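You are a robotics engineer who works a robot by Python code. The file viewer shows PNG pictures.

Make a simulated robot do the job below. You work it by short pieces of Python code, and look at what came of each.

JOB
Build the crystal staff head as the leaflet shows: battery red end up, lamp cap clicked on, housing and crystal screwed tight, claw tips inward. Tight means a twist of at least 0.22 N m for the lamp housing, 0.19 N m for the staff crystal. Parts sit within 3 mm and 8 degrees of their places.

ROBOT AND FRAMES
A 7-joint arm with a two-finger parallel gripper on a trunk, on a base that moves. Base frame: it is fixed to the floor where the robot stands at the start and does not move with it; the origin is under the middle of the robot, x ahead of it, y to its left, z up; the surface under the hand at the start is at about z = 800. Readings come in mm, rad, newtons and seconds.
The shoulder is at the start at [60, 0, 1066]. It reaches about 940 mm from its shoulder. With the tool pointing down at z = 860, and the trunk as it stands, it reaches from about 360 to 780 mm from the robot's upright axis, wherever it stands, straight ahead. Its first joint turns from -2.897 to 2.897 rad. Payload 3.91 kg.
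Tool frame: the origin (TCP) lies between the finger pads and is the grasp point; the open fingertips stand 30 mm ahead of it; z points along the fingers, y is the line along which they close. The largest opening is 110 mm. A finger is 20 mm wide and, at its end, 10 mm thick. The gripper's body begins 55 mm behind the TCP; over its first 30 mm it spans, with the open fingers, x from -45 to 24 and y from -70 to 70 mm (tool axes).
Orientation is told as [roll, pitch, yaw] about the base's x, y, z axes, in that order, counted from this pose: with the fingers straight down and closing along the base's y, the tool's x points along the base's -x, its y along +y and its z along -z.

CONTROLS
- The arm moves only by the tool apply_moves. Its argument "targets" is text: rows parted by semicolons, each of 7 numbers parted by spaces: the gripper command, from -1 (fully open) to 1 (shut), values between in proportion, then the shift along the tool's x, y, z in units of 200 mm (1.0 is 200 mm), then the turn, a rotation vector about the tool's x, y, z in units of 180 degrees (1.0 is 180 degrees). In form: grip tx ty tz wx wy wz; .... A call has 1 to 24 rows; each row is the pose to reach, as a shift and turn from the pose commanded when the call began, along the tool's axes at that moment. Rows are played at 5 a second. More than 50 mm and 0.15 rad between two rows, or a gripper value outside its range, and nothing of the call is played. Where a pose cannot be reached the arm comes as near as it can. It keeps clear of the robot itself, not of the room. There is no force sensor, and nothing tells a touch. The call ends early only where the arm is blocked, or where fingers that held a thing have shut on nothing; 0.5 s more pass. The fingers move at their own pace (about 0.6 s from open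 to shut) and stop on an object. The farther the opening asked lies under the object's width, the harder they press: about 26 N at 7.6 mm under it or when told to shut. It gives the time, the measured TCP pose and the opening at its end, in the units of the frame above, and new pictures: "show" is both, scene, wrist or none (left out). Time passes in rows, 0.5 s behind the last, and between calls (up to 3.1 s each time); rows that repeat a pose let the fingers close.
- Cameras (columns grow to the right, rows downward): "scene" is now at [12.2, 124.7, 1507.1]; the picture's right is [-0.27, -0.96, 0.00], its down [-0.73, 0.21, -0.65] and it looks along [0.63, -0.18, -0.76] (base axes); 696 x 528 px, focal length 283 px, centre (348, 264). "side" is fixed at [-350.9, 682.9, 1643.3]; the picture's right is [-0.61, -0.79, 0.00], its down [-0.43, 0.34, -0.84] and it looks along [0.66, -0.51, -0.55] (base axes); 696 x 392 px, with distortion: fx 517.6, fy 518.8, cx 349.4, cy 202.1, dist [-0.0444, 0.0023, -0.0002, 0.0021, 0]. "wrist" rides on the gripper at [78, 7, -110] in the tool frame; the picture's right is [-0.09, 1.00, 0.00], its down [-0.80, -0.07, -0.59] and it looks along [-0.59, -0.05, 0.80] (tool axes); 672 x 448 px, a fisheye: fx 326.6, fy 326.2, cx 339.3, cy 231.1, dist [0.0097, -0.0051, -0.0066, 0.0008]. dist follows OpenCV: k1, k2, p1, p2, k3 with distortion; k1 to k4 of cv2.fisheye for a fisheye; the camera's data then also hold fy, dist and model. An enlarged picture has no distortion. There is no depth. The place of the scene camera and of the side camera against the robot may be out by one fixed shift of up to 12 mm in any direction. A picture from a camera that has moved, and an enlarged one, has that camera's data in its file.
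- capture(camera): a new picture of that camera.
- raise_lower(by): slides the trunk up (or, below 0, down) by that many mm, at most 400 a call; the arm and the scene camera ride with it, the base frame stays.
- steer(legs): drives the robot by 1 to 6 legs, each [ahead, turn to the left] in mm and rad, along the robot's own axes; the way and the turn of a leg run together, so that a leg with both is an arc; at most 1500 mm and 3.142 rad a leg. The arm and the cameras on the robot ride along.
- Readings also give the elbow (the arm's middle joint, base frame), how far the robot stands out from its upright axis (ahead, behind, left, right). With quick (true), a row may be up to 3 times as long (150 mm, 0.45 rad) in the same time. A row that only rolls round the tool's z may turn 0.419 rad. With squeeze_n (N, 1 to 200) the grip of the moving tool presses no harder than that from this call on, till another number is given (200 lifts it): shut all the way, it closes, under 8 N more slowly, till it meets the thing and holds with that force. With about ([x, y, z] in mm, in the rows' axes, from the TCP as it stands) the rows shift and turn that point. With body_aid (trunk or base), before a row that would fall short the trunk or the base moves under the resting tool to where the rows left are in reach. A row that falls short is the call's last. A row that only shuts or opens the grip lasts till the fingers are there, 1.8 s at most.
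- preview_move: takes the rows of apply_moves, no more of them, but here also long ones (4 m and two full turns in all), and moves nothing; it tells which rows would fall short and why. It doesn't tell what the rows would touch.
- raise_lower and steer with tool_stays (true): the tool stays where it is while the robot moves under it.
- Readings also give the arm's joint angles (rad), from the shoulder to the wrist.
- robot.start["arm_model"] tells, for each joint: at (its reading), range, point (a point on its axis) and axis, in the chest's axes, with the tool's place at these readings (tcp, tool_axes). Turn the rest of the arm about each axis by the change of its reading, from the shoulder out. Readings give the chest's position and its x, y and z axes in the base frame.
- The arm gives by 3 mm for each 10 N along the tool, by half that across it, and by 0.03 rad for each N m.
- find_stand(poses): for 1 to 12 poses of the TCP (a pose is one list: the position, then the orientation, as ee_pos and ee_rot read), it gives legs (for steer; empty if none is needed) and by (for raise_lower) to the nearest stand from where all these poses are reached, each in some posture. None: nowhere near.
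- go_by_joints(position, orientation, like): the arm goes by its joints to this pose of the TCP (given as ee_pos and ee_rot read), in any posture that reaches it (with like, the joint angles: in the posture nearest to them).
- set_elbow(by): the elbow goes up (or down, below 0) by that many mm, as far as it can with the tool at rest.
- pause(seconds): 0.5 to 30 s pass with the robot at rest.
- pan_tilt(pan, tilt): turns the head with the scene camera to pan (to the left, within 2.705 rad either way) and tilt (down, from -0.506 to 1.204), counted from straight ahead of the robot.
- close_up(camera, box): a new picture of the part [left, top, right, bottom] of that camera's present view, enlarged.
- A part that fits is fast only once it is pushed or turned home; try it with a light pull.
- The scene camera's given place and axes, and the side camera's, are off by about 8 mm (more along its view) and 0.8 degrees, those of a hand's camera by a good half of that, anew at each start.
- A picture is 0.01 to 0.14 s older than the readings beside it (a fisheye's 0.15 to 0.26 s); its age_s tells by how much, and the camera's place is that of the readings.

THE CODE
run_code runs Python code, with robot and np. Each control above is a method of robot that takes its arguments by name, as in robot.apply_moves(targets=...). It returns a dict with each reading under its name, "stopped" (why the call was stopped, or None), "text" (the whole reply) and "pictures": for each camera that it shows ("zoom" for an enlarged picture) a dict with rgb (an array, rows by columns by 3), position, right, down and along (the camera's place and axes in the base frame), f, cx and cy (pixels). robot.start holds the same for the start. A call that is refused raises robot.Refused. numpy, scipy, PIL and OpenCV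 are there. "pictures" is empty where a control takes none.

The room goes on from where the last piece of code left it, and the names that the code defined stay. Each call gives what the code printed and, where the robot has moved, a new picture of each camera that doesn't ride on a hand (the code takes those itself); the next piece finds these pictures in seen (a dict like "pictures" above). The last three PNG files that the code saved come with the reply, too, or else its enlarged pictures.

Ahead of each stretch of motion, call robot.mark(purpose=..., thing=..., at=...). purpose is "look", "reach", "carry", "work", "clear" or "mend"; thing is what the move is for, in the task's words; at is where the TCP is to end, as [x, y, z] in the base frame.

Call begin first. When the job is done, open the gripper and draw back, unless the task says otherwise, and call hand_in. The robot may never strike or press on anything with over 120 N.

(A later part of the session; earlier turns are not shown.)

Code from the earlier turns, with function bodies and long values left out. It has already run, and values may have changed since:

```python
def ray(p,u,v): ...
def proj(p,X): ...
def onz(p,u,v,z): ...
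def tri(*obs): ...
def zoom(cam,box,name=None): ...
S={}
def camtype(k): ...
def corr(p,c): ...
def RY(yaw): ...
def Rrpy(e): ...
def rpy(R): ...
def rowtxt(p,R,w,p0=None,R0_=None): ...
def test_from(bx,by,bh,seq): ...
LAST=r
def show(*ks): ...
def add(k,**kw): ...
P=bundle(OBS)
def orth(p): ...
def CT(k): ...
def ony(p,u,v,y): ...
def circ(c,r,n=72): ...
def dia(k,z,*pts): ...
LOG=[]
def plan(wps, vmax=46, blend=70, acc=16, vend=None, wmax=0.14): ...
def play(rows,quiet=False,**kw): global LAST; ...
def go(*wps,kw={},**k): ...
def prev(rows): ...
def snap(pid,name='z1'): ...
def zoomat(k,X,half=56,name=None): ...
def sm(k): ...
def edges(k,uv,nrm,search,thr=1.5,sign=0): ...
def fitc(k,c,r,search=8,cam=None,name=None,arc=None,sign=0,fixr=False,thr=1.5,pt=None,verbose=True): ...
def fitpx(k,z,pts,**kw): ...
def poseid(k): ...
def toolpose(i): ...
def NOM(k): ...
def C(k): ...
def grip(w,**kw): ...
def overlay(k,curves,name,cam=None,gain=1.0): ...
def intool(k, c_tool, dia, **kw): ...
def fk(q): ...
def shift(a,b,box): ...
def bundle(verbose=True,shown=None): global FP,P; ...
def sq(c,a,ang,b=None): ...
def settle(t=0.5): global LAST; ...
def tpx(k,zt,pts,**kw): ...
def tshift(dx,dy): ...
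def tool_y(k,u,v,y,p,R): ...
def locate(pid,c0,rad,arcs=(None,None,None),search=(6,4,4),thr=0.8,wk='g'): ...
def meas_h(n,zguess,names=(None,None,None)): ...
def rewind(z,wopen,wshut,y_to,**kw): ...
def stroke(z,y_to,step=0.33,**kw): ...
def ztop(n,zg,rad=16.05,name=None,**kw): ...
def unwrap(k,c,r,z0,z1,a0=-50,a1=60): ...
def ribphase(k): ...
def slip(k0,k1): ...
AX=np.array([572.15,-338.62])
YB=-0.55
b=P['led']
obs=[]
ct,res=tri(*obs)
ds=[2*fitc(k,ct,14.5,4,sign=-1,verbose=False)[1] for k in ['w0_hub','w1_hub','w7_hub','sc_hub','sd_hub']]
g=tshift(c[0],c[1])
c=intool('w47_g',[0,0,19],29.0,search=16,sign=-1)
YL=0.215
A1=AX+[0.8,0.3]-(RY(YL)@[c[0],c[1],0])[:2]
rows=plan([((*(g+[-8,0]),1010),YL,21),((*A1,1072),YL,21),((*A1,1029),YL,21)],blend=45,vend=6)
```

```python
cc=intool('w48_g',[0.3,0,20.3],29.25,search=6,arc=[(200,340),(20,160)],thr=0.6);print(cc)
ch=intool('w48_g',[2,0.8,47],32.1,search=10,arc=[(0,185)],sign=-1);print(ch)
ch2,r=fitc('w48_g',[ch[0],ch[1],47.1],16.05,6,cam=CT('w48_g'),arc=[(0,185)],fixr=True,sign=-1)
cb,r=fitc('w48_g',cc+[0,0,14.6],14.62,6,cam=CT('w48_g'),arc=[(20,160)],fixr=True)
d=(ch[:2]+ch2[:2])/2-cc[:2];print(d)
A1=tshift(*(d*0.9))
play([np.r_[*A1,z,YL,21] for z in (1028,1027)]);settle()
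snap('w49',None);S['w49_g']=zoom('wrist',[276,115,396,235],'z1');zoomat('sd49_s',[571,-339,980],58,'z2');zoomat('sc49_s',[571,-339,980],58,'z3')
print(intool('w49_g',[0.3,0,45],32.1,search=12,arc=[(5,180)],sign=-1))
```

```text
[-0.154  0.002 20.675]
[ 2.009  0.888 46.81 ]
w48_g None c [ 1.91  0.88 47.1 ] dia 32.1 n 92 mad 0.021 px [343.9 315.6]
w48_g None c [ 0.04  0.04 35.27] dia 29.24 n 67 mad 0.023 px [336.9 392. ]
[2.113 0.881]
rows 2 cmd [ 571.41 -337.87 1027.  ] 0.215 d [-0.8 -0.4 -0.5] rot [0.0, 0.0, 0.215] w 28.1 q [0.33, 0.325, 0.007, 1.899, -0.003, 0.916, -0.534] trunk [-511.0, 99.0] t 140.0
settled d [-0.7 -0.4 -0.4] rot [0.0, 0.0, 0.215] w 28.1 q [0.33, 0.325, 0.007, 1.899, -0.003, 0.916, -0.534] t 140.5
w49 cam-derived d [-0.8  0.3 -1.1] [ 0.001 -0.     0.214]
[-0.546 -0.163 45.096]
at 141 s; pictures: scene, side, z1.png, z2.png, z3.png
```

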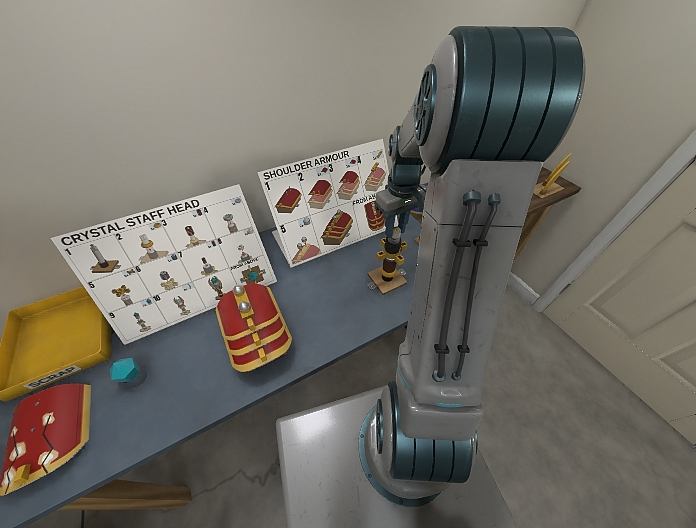

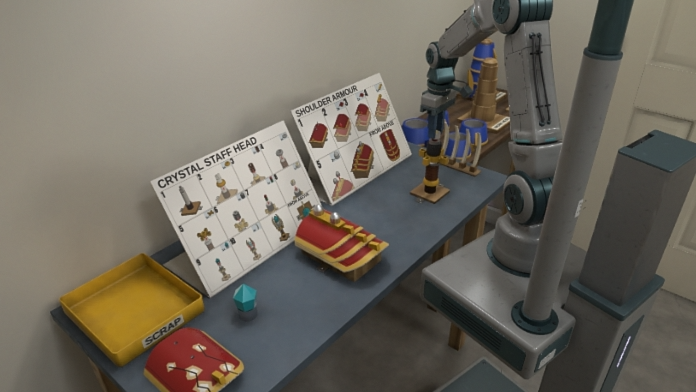

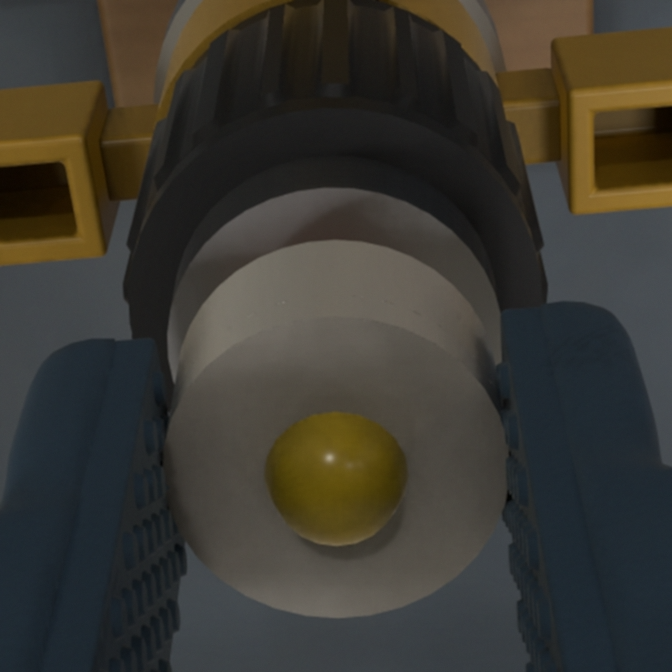

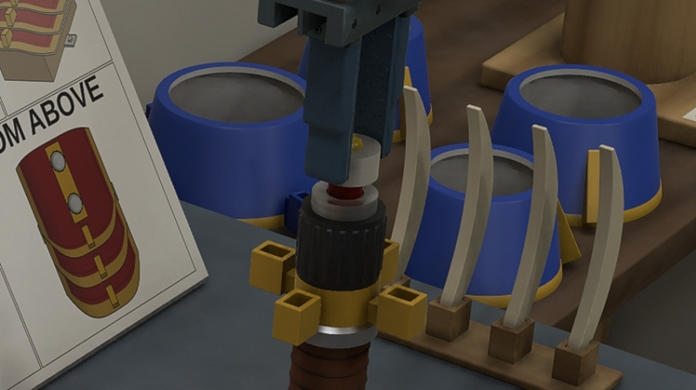

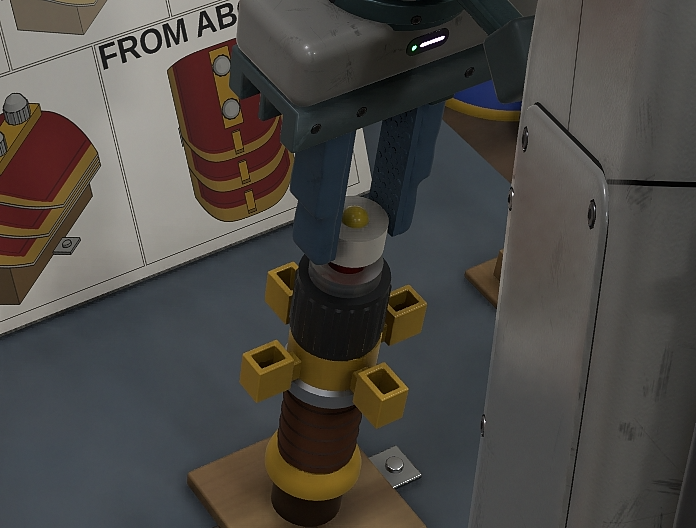

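```python
A1=tshift(-0.5,-0.25)
play([np.r_[*A1,z,YL,21] for z in (1025.5,1023.5,1021,1018.5,1016.5)]);settle()
def capcheck(n,zt):
    snap('w%d'%n,None);k='w%d_g'%n;S[k]=zoom('wrist',[276,115,396,235],'z1');zoomat('sd%d_s'%n,[571,-339,980],58,'z2');zoomat('sc%d_s'%n,[571,-339,980],58,'z3')
    print('housing top',intool(k,[0,0,zt],32.1,search=10,arc=[(20,160)],sign=-1),'cap top',intool(k,[0,0,20.5],29.25,search=10,arc=[(200,340),(20,160)],thr=0.6))
capcheck(50,35.5)
```

```text
rows 5 cmd [ 571.95 -338.01 1016.5 ] 0.215 d [ 0.4 -0.8  1.6] rot [0.0, 0.0, 0.215] w 28.1 q [0.332, 0.337, 0.007, 1.908, -0.003, 0.895, -0.534] trunk [-511.0, 99.0] t 142.0
settled d [ 0.2 -0.6  1.6] rot [-0.002, -0.002, 0.215] w 28.1 q [0.33, 0.335, 0.007, 1.911, -0.003, 0.892, -0.534] t 142.5
w50 cam-derived d [ 0.6 -1.3  1.2] [-0.001 -0.002  0.215]
housing top [-0.486 -0.066 36.68 ] cap top [-0.176 -0.001 20.701]
at 142 s; pictures: scene, side, z1.png, z2.png, z3.png
```

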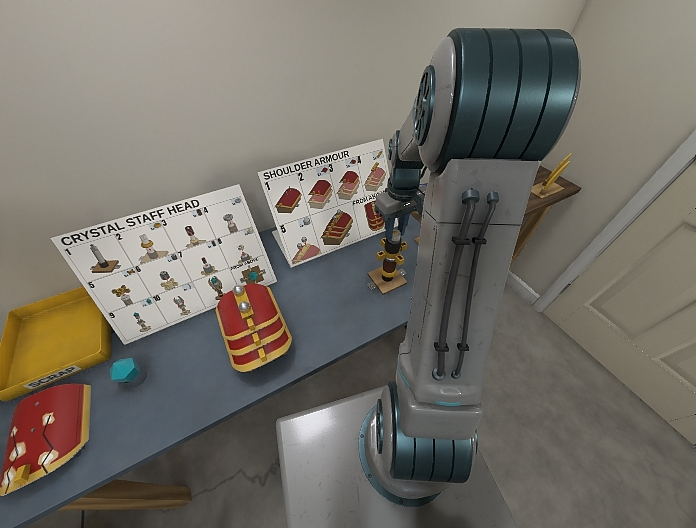

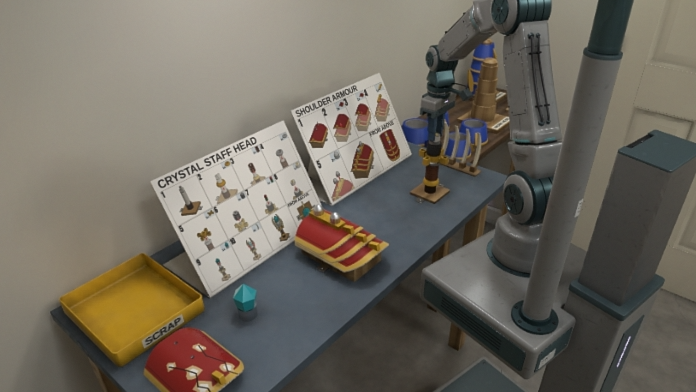

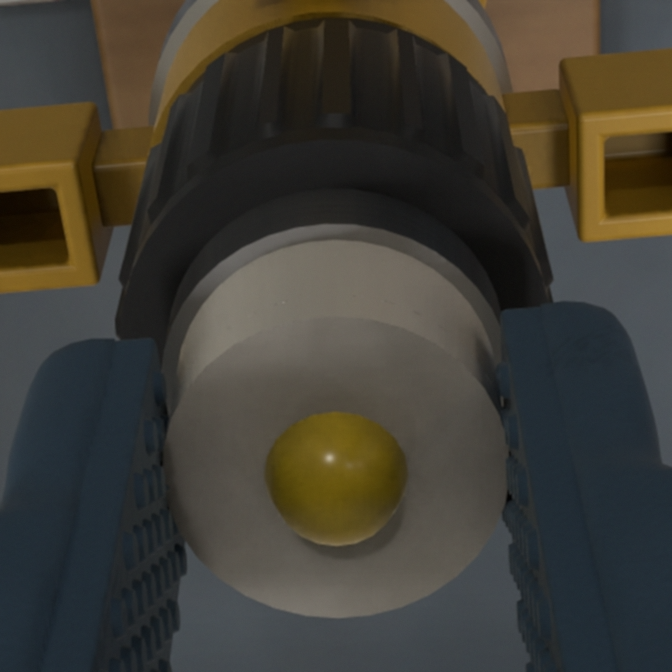

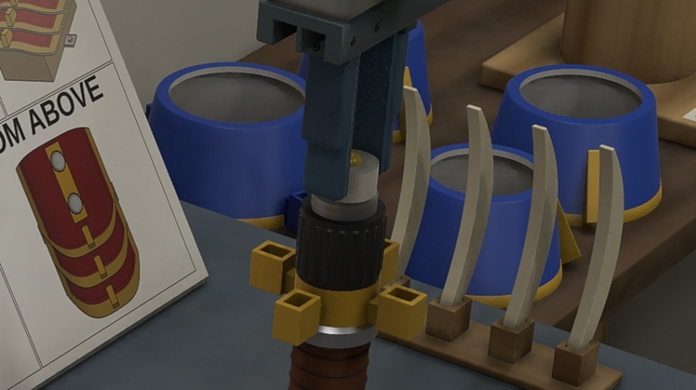

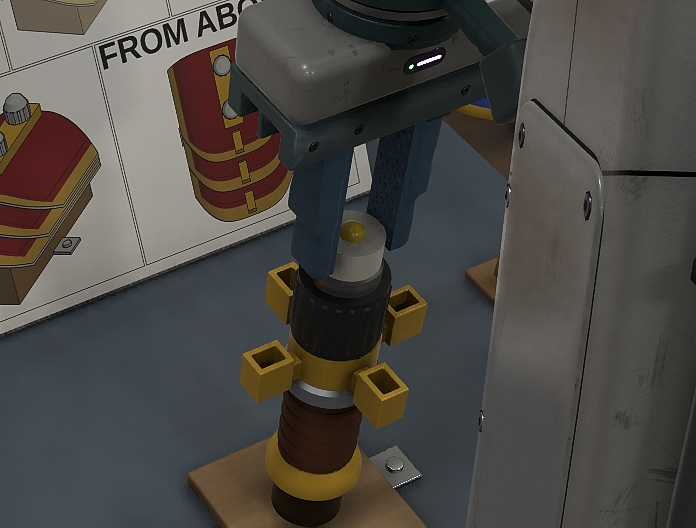

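```python
robot.mark(purpose='work',thing='lamp cap',at=[*A1,1016])
play([np.r_[*A1,z,YL,21] for z in (1014.5,1012,1010)])
capcheck(51,35.5)
print(shift('sd50_s','sd51_s',(290,5,420,70)),shift('sd49_s','sd50_s',(300,5,420,50)))
```

```text
rows 3 cmd [ 571.95 -338.01 1010.  ] 0.215 d [ 0.4 -0.1  5.5] rot [-0.005, -0.005, 0.215] w 28.1 q [0.328, 0.34, 0.007, 1.909, -0.005, 0.888, -0.531] trunk [-511.0, 99.0] t 143.2
w51 cam-derived d [ 1.  -0.6  6.1] [-0.004 -0.001  0.214]
housing top [-0.452 -0.034 36.418] cap top [-0.175  0.004 20.704]
(array([-1.013,  2.238]), np.float32(0.9642921)) (array([-1.421, 17.11 ]), np.float32(0.9448372))
at 143 s; pictures: scene, side, z1.png, z2.png, z3.png
```

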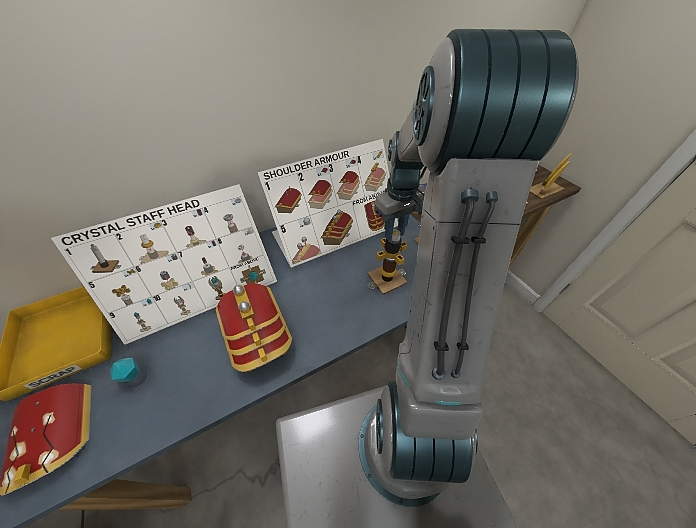

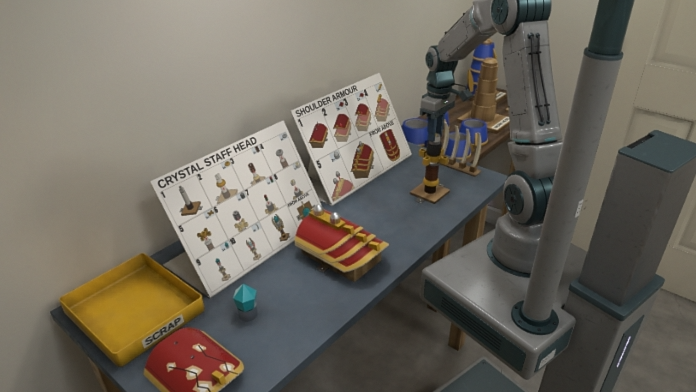

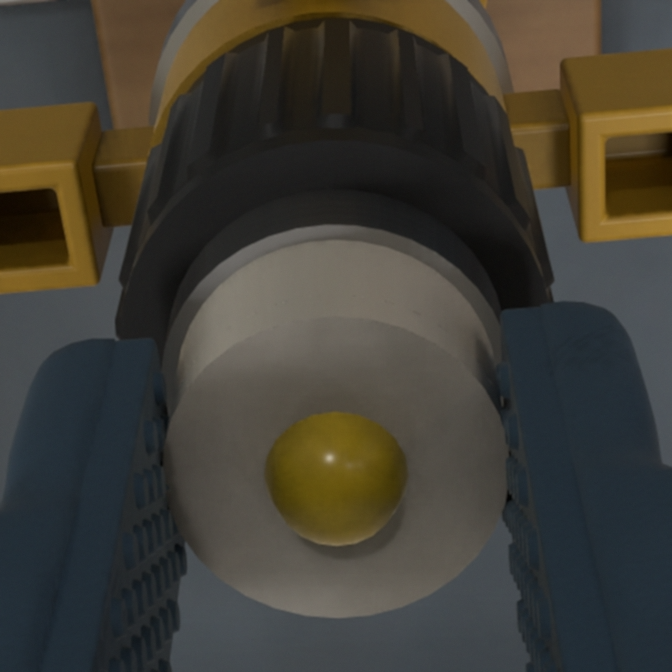

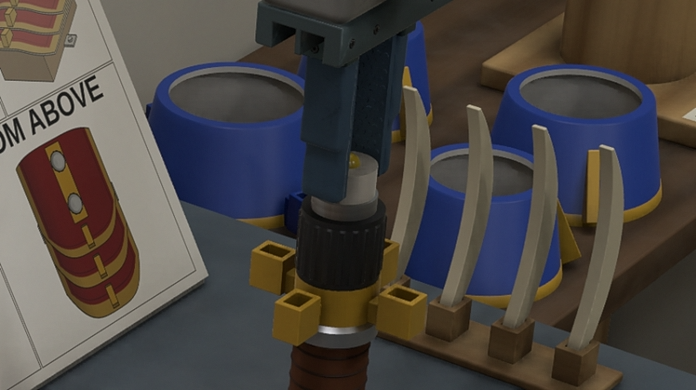

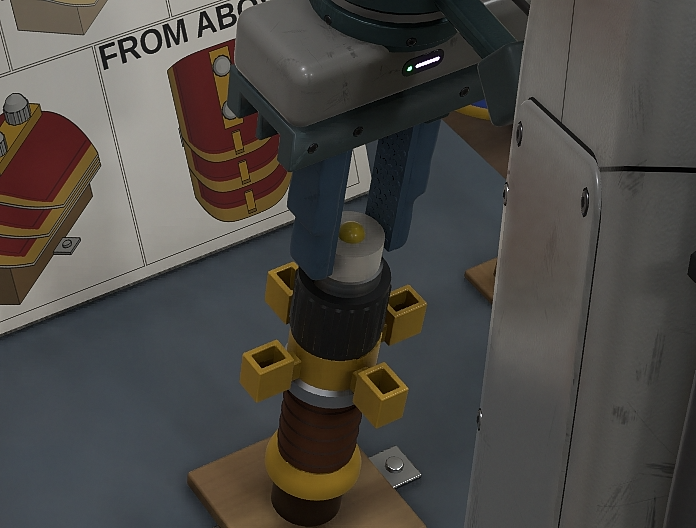

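```python
settle()
capcheck(52,35.5)
print(shift('sd50_s','sd52_s',(290,5,420,70)),shift('sd50_s','sd52_s',(348,145,382,185)))
```

```text
settled d [ 0.3 -0.1  5.5] rot [-0.005, -0.005, 0.215] w 28.1 q [0.328, 0.34, 0.007, 1.909, -0.005, 0.887, -0.531] t 143.7
w52 cam-derived d [ 1.  -0.6  6.1] [-0.004 -0.002  0.215]
housing top [ 0.113  0.028 35.475] cap top [-0.368 -0.021 20.974]
(array([-1.344,  2.53 ]), np.float32(0.95164025)) (array([-1.169,  1.825]), np.float32(0.9875927))
at 144 s; pictures: scene, side, z1.png, z2.png, z3.png
```

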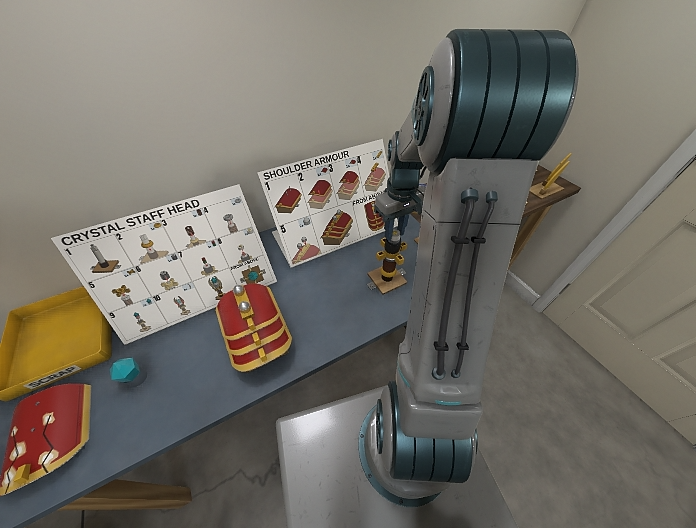

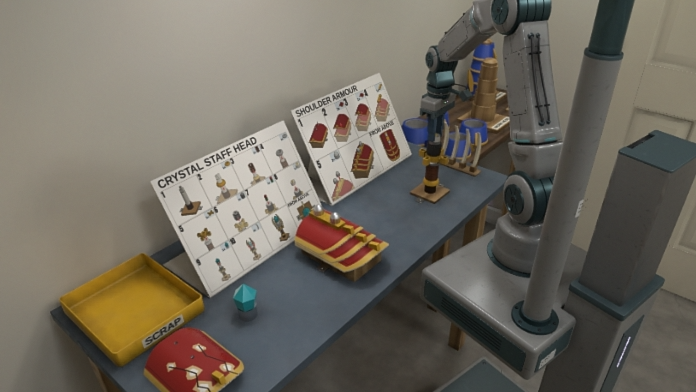

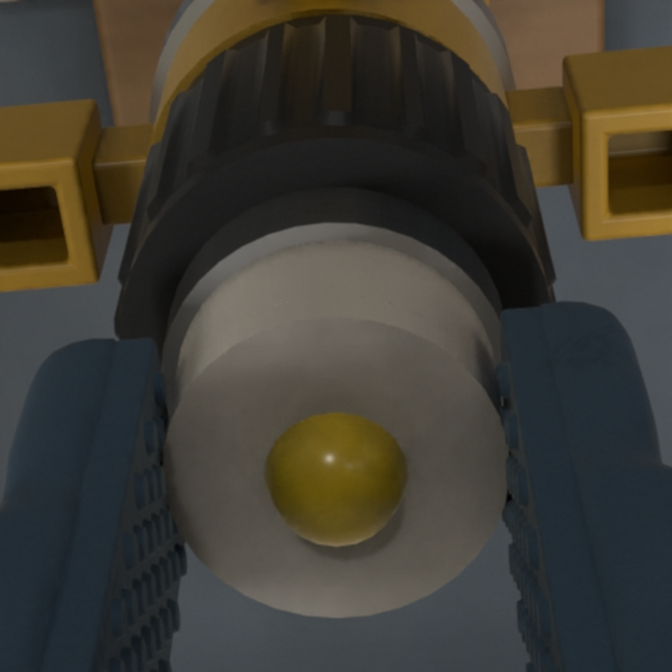

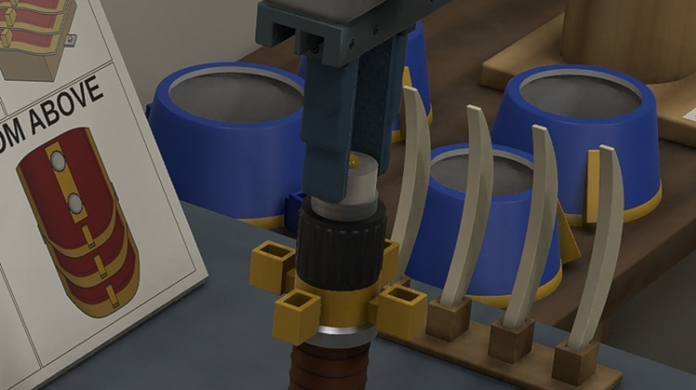

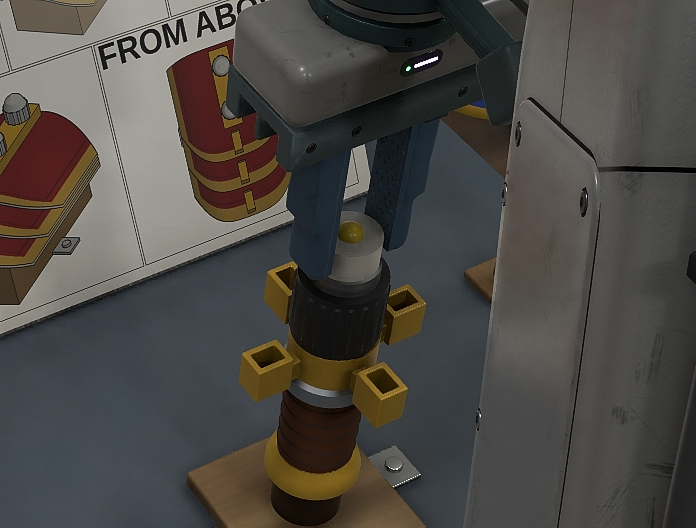

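```python
robot.mark(purpose='work',thing='lamp cap',at=[*A1,1018.8])
play([np.r_[*A1,z,YL,21] for z in (1015,1018.8)]);settle()
capcheck(53,35.5)
print(shift('sd52_s','sd53_s',(290,5,420,70)),shift('sd52_s','sd53_s',(348,145,382,185)))
```

```text
rows 2 cmd [ 571.95 -338.01 1018.8 ] 0.215 d [ 0.4 -0.2 -3.3] rot [-0.003, -0.003, 0.215] w 28.1 q [0.33, 0.335, 0.007, 1.913, -0.003, 0.89, -0.532] trunk [-511.0, 99.0] t 144.4
settled d [-0.2  0.6  1.2] rot [-0.003, -0.003, 0.215] w 28.1 q [0.33, 0.333, 0.007, 1.908, -0.003, 0.899, -0.534] t 144.9
w53 cam-derived d [-1.7 -0.3 -0.1] [-0.002 -0.     0.215]
housing top [-0.395 -0.276 38.663] cap top [-0.358 -0.022 20.93 ]
Traceback (most recent call last):
  File "code76", line 5, in <module>
    print(shift('sd52_s','sd53_s',(290,5,420,70)),shift('sd52_s','sd53_s',(348,145,382,185)))
          ~~~~~^^^^^^^^^^^^^^^^^^^^^^^^^^^^^^^^^^
  File "code28", line 18, in shift
    return np.array([i+pk(*m[j,i-1:i+2])-x0,j+pk(*m[j-1:j+2,i])-y0]),m.max()
                                              ~~^^^^^^^^^^^^^^^
TypeError: shift.<locals>.<lambda>() missing 3 required positional arguments: 'a', 'b', and 'c'
at 145 s; pictures: scene, side, z1.png, z2.png, z3.png
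```

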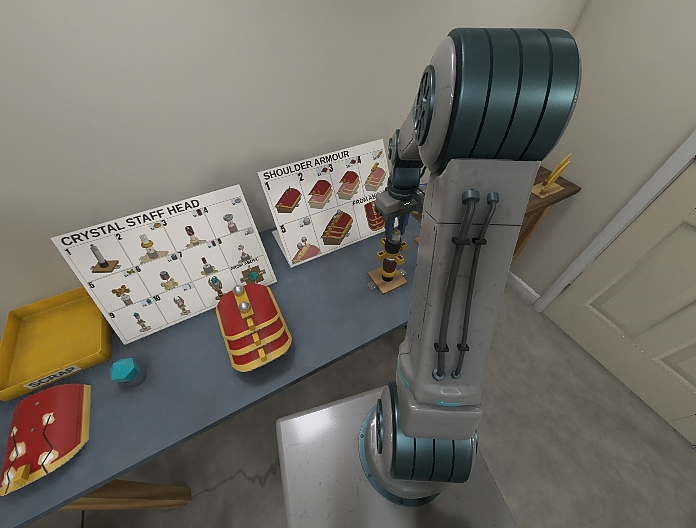

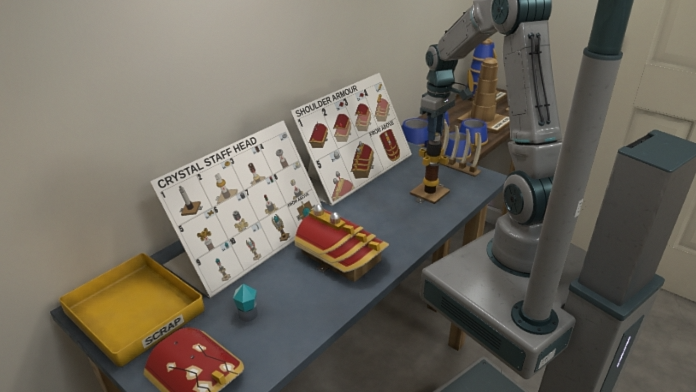

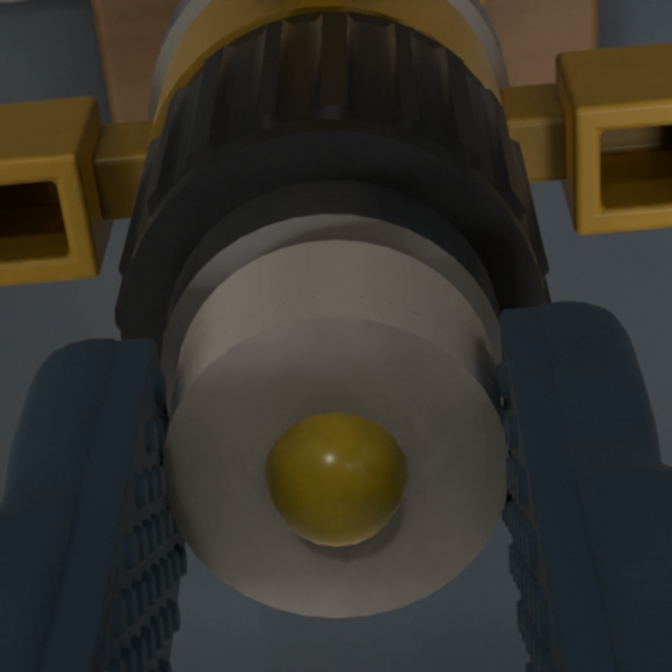

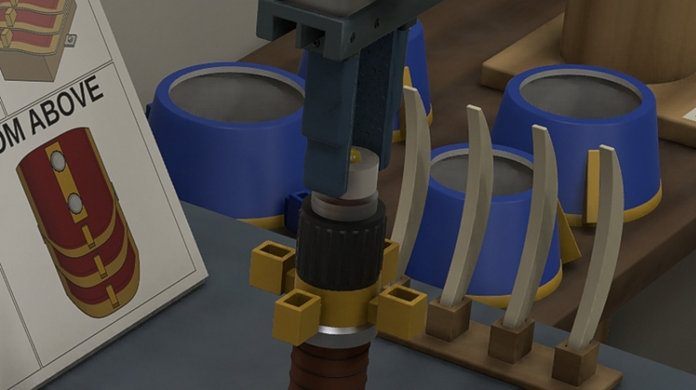

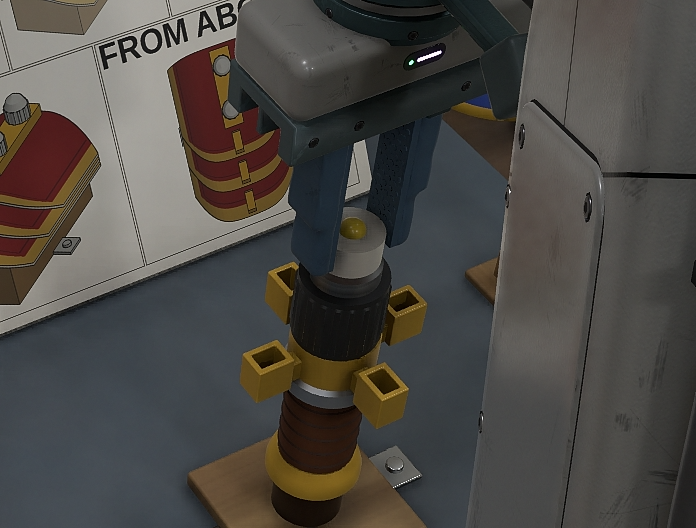

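```python
robot.mark(purpose='work',thing='lamp cap',at=[*A1,1016])
play([np.r_[*A1,z,YL,21] for z in (1023,1027,1029)]);settle()
capcheck(54,48)
```

```text
rows 3 cmd [ 571.95 -338.01 1029.  ] 0.215 d [-0.4  0.5  0.8] rot [-0.001, 0.002, 0.214] w 28.1 q [0.33, 0.319, 0.007, 1.895, -0.003, 0.927, -0.534] trunk [-511.0, 99.0] t 145.8
settled d [-0.4  0.5  0.7] rot [-0.001, 0.002, 0.214] w 28.1 q [0.33, 0.319, 0.007, 1.895, -0.003, 0.925, -0.534] t 146.3
w54 cam-derived d [-0.2 -0.7  0.3] [-0.002 -0.001  0.215]
housing top [-0.86  -0.557 48.582] cap top [-0.363 -0.014 20.945]
at 146 s; pictures: scene, side, z1.png, z2.png, z3.png
```

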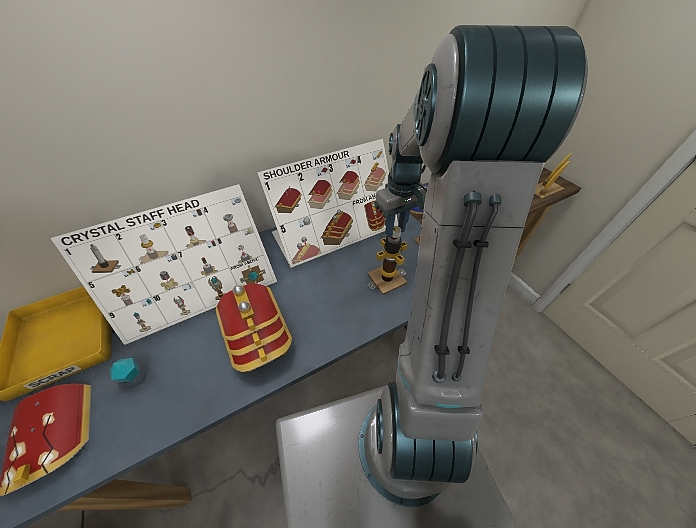

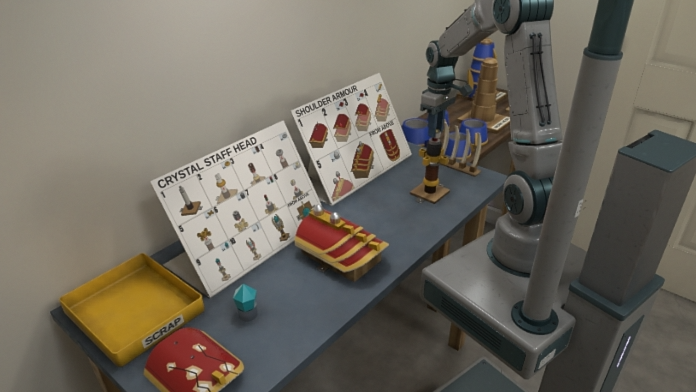

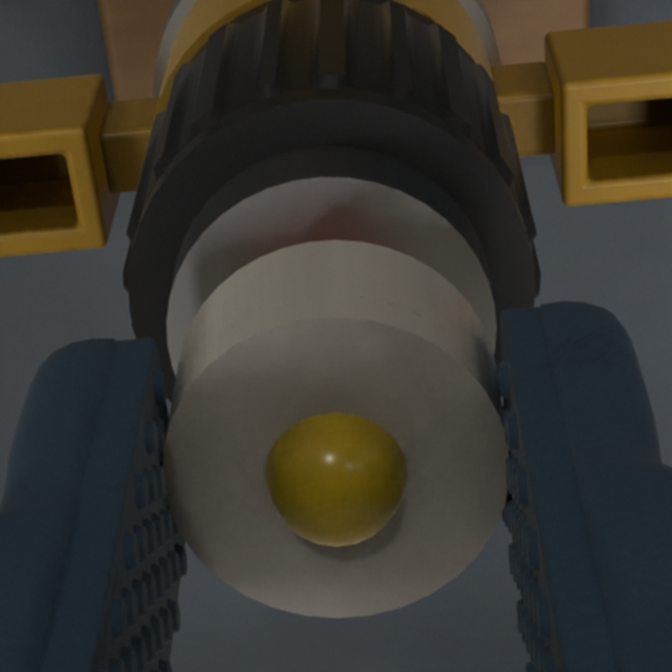

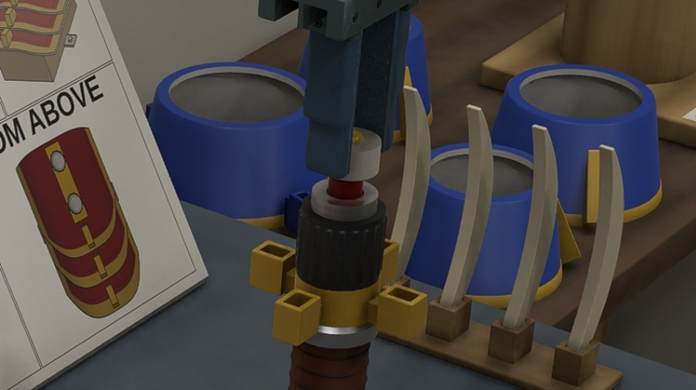

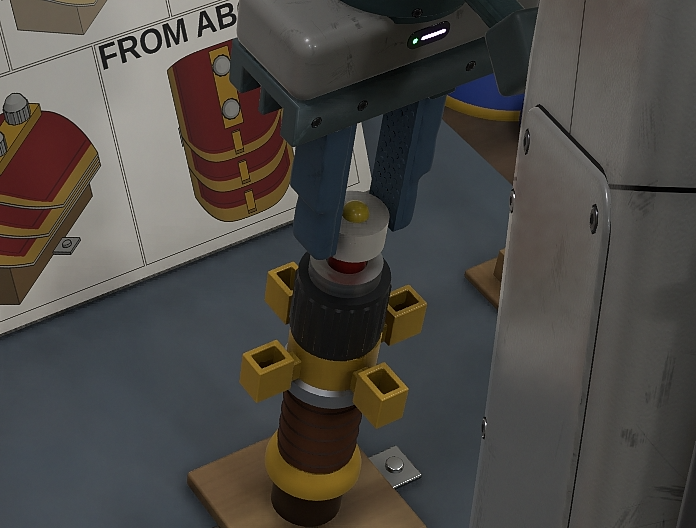

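```python
A1=tshift(-0.3,-0.3)
play([np.r_[*A1,z,YL,21] for z in (1027,1024.5,1022,1019,1016.5,1015.5)])
capcheck(55,36.7)
assert LAST['ee_pos'][2]<1020.5
play([np.r_[*A1,z,YL,21] for z in (1013,1010,1007.5)]);settle()
capcheck(56,35.5)
```

```text
rows 6 cmd [ 572.31 -338.24 1015.5 ] 0.215 d [0.8 0.3 1.8] rot [-0.001, -0.003, 0.214] w 28.1 q [0.328, 0.34, 0.007, 1.906, -0.003, 0.894, -0.531] trunk [-511.0, 99.0] t 147.7
w55 cam-derived d [ 1.1 -2.3  1.9] [-0.002 -0.     0.215]
housing top [ 0.406  0.018 36.99 ] cap top [-0.35  -0.015 20.924]
rows 3 cmd [ 572.31 -338.24 1007.5 ] 0.215 d [0.4 0.5 7.3] rot [-0.004, -0.005, 0.217] w 28.3 q [0.33, 0.344, 0.007, 1.911, -0.003, 0.881, -0.534] trunk [-511.0, 99.0] t 148.8
settled d [0.5 0.6 7. ] rot [-0.004, -0.005, 0.217] w 28.0 q [0.33, 0.344, 0.007, 1.911, -0.003, 0.881, -0.534] t 149.3
w56 cam-derived d [-0.1 -0.9  7.4] [-0.002 -0.005  0.218]
housing top [ 0.302  0.043 33.282] cap top [-3.009 -0.225 24.764]
at 149 s; pictures: scene, side, z1.png, z2.png, z3.png
```

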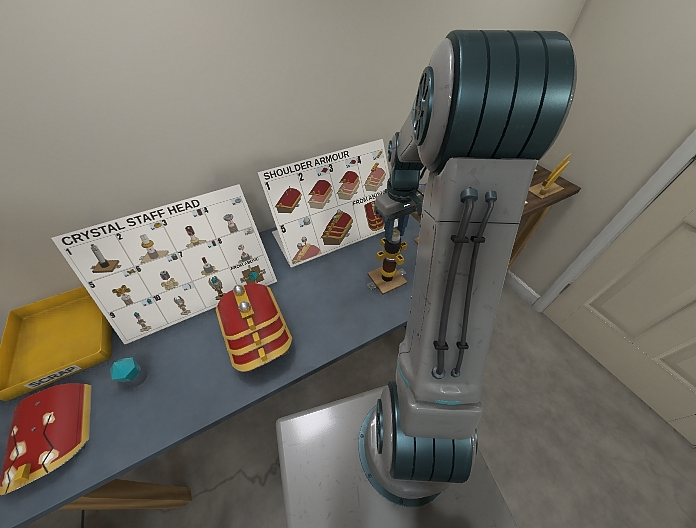

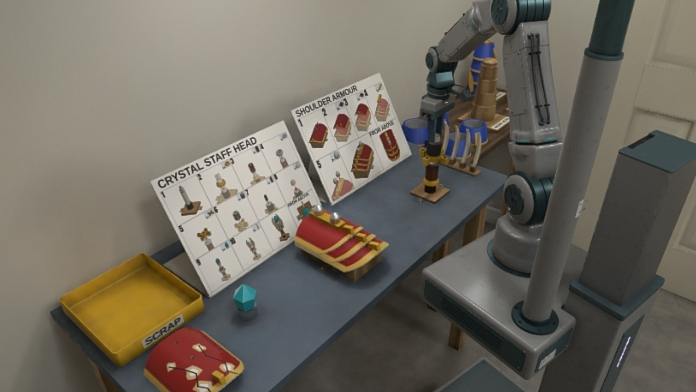

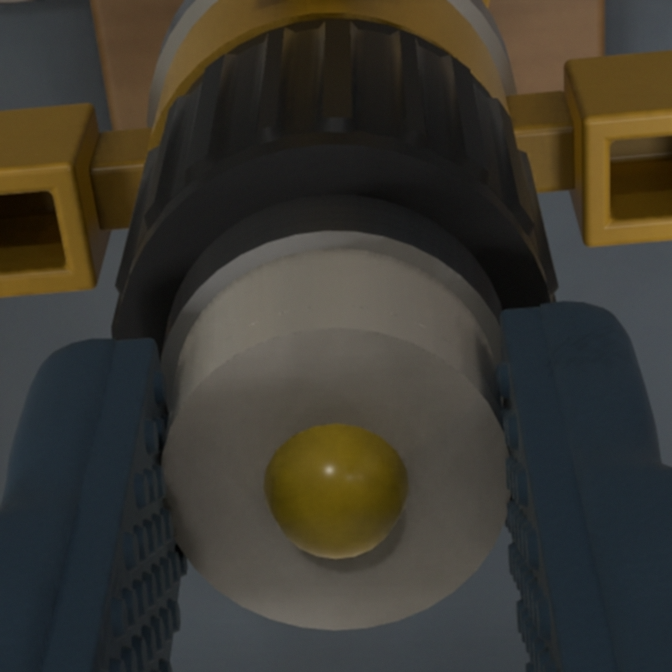

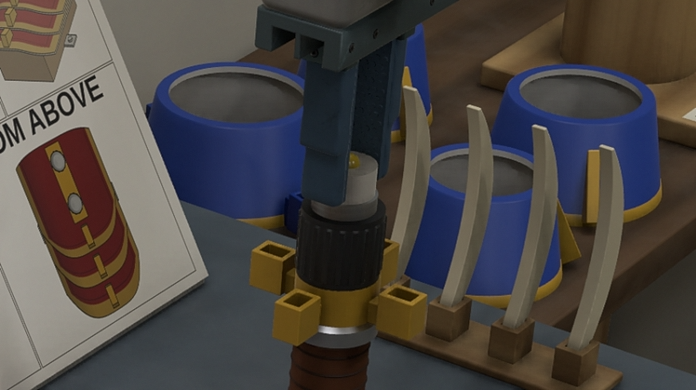

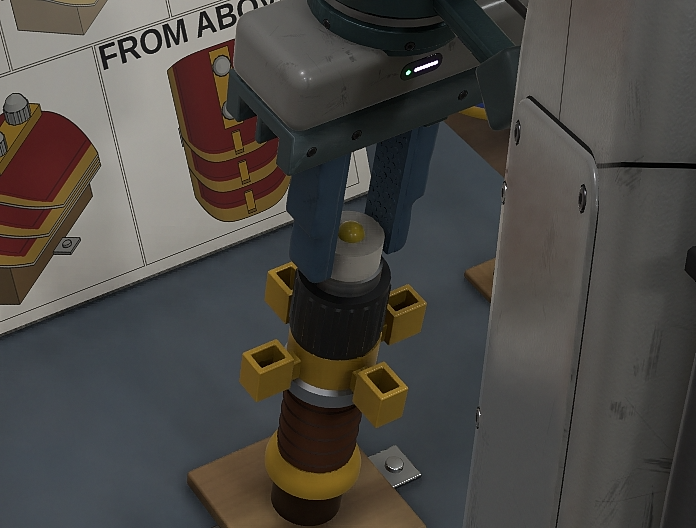

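```python
print(shift('sd52_s','sd56_s',(352,150,382,200)),shift('sd55_s','sd56_s',(352,150,382,200)))
robot.mark(purpose='work',thing='lamp cap',at=[*A1,1018])
play([np.r_[*A1,z,YL,21] for z in (1011,1013,1014,1016,1018)],squeeze_n=3);settle()
capcheck(57,37.5)
print(shift('sd56_s','sd57_s',(352,150,382,200)))
```

```text
(array([-0.053, -0.016]), np.float32(0.99204016)) (array([0.334, 1.966]), np.float32(0.9654669))
rows 5 cmd [ 572.31 -338.24 1018.  ] 0.215 d [ 0.1 -0.2 -0.2] rot [0.003, 0.004, 0.214] w 28.7 q [0.33, 0.339, 0.007, 1.906, -0.003, 0.901, -0.534] trunk [-511.0, 99.0] t 150.7
settled d [-0.  -0.1 -0.4] rot [0.003, 0.004, 0.214] w 28.7 q [0.33, 0.339, 0.007, 1.906, -0.003, 0.899, -0.536] t 151.2
w57 cam-derived d [-1.3  0.  -0.9] [0.001 0.004 0.217]
housing top [-0.727  0.064 36.923] cap top [-1.19  -0.071 22.441]
(array([ 1.103, -8.391]), np.float32(0.962864))
at 151 s; pictures: scene, side, z1.png, z2.png, z3.png
```

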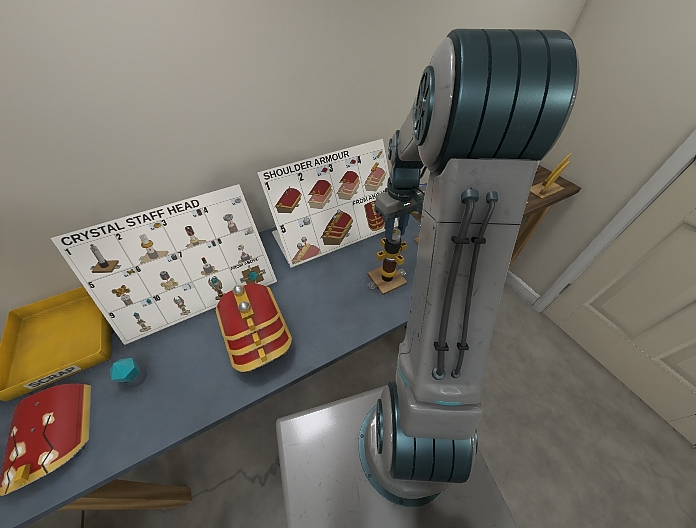

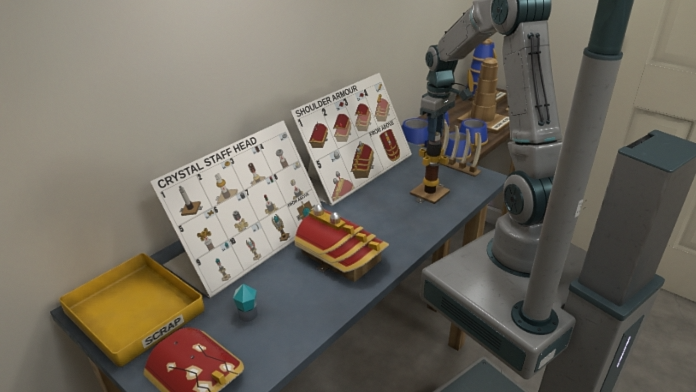

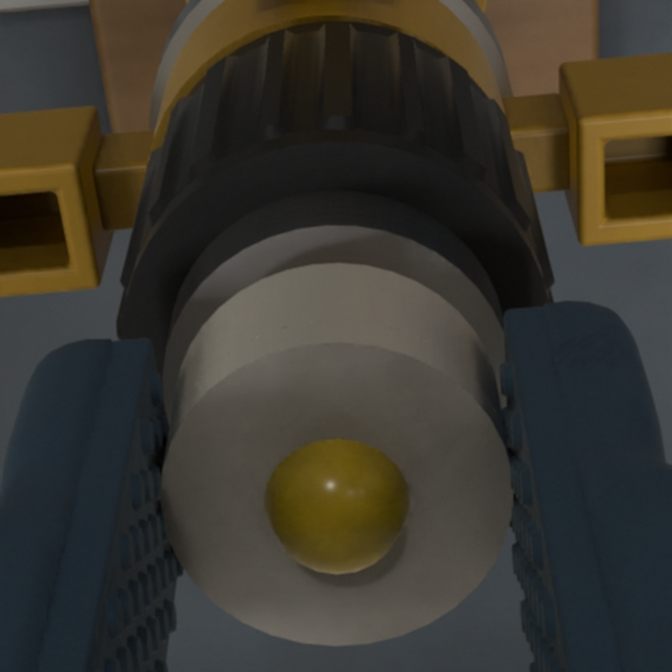

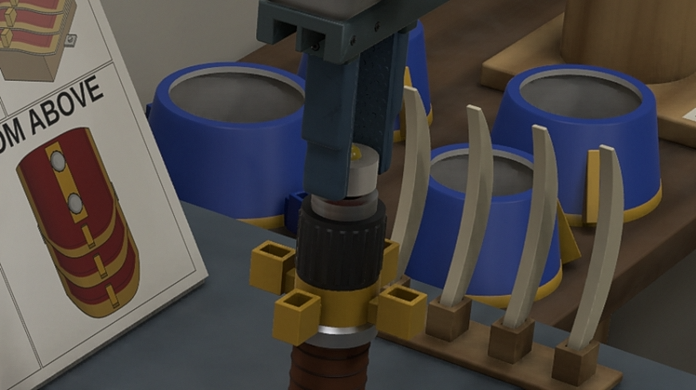

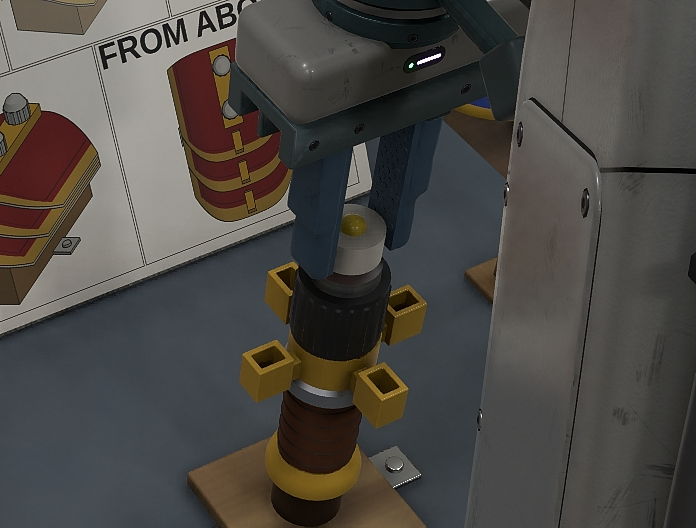

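```python
for c,y,r in LOG[-18:]:
    p,R=fk(r['joint angles']);print(r['time_s'],c,'fk',p.round(1),'ee',r['ee_pos'],r['ee_rot'],r['gripper_width'],r['chest position'],r['elbow'])
for n in (50,51,52,53,54,55,56,57):
    print(n,'hand',shift('sd50_s','sd%d_s'%n,(296,60,346,140))[0],'cap',shift('sd50_s','sd%d_s'%n,(348,145,382,180))[0])
```

```text
135.4 [656.995 -69.057 832.   ] fk [658.  -69.6 835.4] ee [657.6, -69.6, 833.8] [0.0, -0.002, 0.212] 28.1 [76.5, -192.6, 1067.2] [434.6, -138.4, 1301.1]
138.8 [ 573.438 -338.244 1029.   ] fk [ 574.8 -338.5 1028.8] ee [574.6, -338.0, 1028.5] [0.0, 0.0, 0.215] 28.1 [76.8, -192.6, 1067.1] [283.8, -244.5, 1415.9]
139.3 [ 573.438 -338.244 1029.   ] fk [ 574.8 -338.5 1028.8] ee [574.5, -337.9, 1028.6] [0.0, 0.0, 0.215] 28.1 [76.7, -192.5, 1067.1] [283.8, -244.5, 1415.9]
140.0 [ 571.411 -337.874 1027.   ] fk [ 572.  -338.5 1026.6] ee [570.6, -338.3, 1026.5] [0.0, 0.0, 0.215] 28.1 [76.8, -192.5, 1067.1] [284.9, -242.0, 1415.9]
140.5 [ 571.411 -337.874 1027.   ] fk [ 572.  -338.5 1026.6] ee [570.7, -338.3, 1026.6] [0.0, 0.0, 0.215] 28.1 [76.7, -192.5, 1067.1] [284.9, -242.0, 1415.9]
142.0 [ 571.953 -338.012 1016.5  ] fk [ 572.  -339.5 1018.4] ee [572.4, -338.8, 1018.1] [0.0, 0.0, 0.215] 28.1 [76.8, -192.5, 1067.1] [287.8, -243.3, 1411.8]
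142.5 [ 571.953 -338.012 1016.5  ] fk [ 571.8 -338.4 1018.4] ee [572.2, -338.6, 1018.1] [-0.002, -0.002, 0.215] 28.1 [76.9, -192.5, 1067.1] [288.4, -244.9, 1409.5]
143.2 [ 571.953 -338.012 1010.   ] fk [ 573.3 -338.3 1016.7] ee [572.4, -338.1, 1015.5] [-0.005, -0.005, 0.215] 28.1 [77.0, -193.5, 1065.8] [292.3, -244.4, 1412.3]
143.7 [ 571.953 -338.012 1010.   ] fk [ 573.5 -338.4 1016.7] ee [572.3, -338.1, 1015.5] [-0.005, -0.005, 0.215] 28.1 [76.7, -193.6, 1065.7] [292.3, -244.4, 1412.3]
144.4 [ 571.953 -338.012 1018.8  ] fk [ 571.5 -338.3 1017.8] ee [572.4, -338.2, 1015.5] [-0.003, -0.003, 0.215] 28.1 [77.5, -192.9, 1063.8] [288.8, -241.0, 1409.6]
144.9 [ 571.953 -338.012 1018.8  ] fk [ 571.7 -338.4 1020.2] ee [571.8, -337.4, 1020.0] [-0.003, -0.003, 0.215] 28.1 [77.5, -193.8, 1066.9] [290.1, -239.6, 1411.9]
145.8 [ 571.953 -338.012 1029.   ] fk [ 571.5 -338.4 1030.5] ee [571.6, -337.5, 1029.8] [-0.001, 0.002, 0.214] 28.1 [77.4, -193.8, 1066.9] [285.2, -241.6, 1416.3]
146.3 [ 571.953 -338.012 1029.   ] fk [ 571.9 -338.5 1030.5] ee [571.6, -337.5, 1029.7] [-0.001, 0.002, 0.214] 28.1 [77.4, -193.8, 1066.9] [285.2, -241.6, 1416.3]
147.7 [ 572.31  -338.241 1015.5  ] fk [ 573.4 -338.  1017.6] ee [573.1, -337.9, 1017.3] [-0.001, -0.003, 0.214] 28.1 [77.0, -193.8, 1067.1] [292.4, -248.6, 1411.0]
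148.8 [ 572.31  -338.241 1007.5  ] fk [ 573.5 -339.  1014.3] ee [572.7, -337.7, 1014.8] [-0.004, -0.005, 0.217] 28.3 [76.5, -193.1, 1066.4] [291.2, -245.7, 1411.5]
149.3 [ 572.31  -338.241 1007.5  ] fk [ 573.5 -339.  1014.3] ee [572.8, -337.6, 1014.5] [-0.004, -0.005, 0.217] 28.0 [76.6, -193.1, 1066.4] [294.3, -245.7, 1411.5]
150.7 [ 572.31  -338.241 1018.   ] fk [ 571.8 -338.4 1018. ] ee [572.4, -338.4, 1017.8] [0.003, 0.004, 0.214] 28.7 [77.6, -193.8, 1066.5] [288.9, -243.4, 1411.4]
151.2 [ 572.31  -338.241 1018.   ] fk [ 572.1 -338.5 1018. ] ee [572.3, -338.3, 1017.6] [0.003, 0.004, 0.214] 28.7 [77.4, -193.8, 1066.4] [288.9, -243.4, 1411.4]
50 hand [-0.014 -0.007] cap [ 0.006 -0.005]
51 hand [-0.631 -0.462] cap [-1.097  1.838]
52 hand [-0.746 -0.499] cap [-1.167  1.846]
53 hand [-0.253 -0.264] cap [-0.061 -3.373]
54 hand [-0.077 -0.064] cap [  2.219 -21.95 ]
55 hand [-1.555 -1.348] cap [-1.692 -0.406]
56 hand [-0.91  -0.436] cap [-1.275  1.857]
57 hand [-0.105 -0.139] cap [ 0.006 -6.499]
at 151 s; pictures: none, as the robot has not moved
```

```python
robot.mark(purpose='work',thing='lamp cap',at=[*A1,1014])
play([np.r_[*A1,z,YL,21] for z in (1019,1022,1025,1026.5)],squeeze_n=26)
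def capcheck(n,zt,zc=18.3):
    snap('w%d'%n,None);k='w%d_g'%n;S[k]=zoom('wrist',[276,115,396,235],'z1');zoomat('sd%d_s'%n,[571,-339,980],58,'z2');zoomat('sc%d_s'%n,[571,-339,980],58,'z3')
    print('housing top',intool(k,[0,0,zt],32.1,search=12,arc=[(20,160)],sign=-1),'cap top',intool(k,[-0.8,0,zc],29.25,search=16,arc=[(200,340),(20,160)],thr=0.6),'cap above seat',(1.85-shift('sd50_s','sd%d_s'%n,(348,145,382,180))[0][1])/2.05)
settle();capcheck(58,45)
```

```text
rows 4 cmd [ 572.31 -338.24 1026.5 ] 0.215 d [0.7 0.  1. ] rot [0.003, 0.004, 0.216] w 28.1 q [0.33, 0.326, 0.007, 1.894, -0.003, 0.925, -0.536] trunk [-511.0, 99.0] t 152.3
settled d [0.7 0.  0.7] rot [0.003, 0.004, 0.216] w 28.1 q [0.33, 0.326, 0.007, 1.894, -0.003, 0.925, -0.536] t 152.8
w58 cam-derived d [-0.5 -1.7  0.7] [0.001 0.002 0.215]
housing top [-0.446  0.082 46.258] cap top [-0.762  0.025 17.287] cap above seat 12.63863007578908
at 153 s; pictures: scene, side, z1.png, z2.png, z3.png
```

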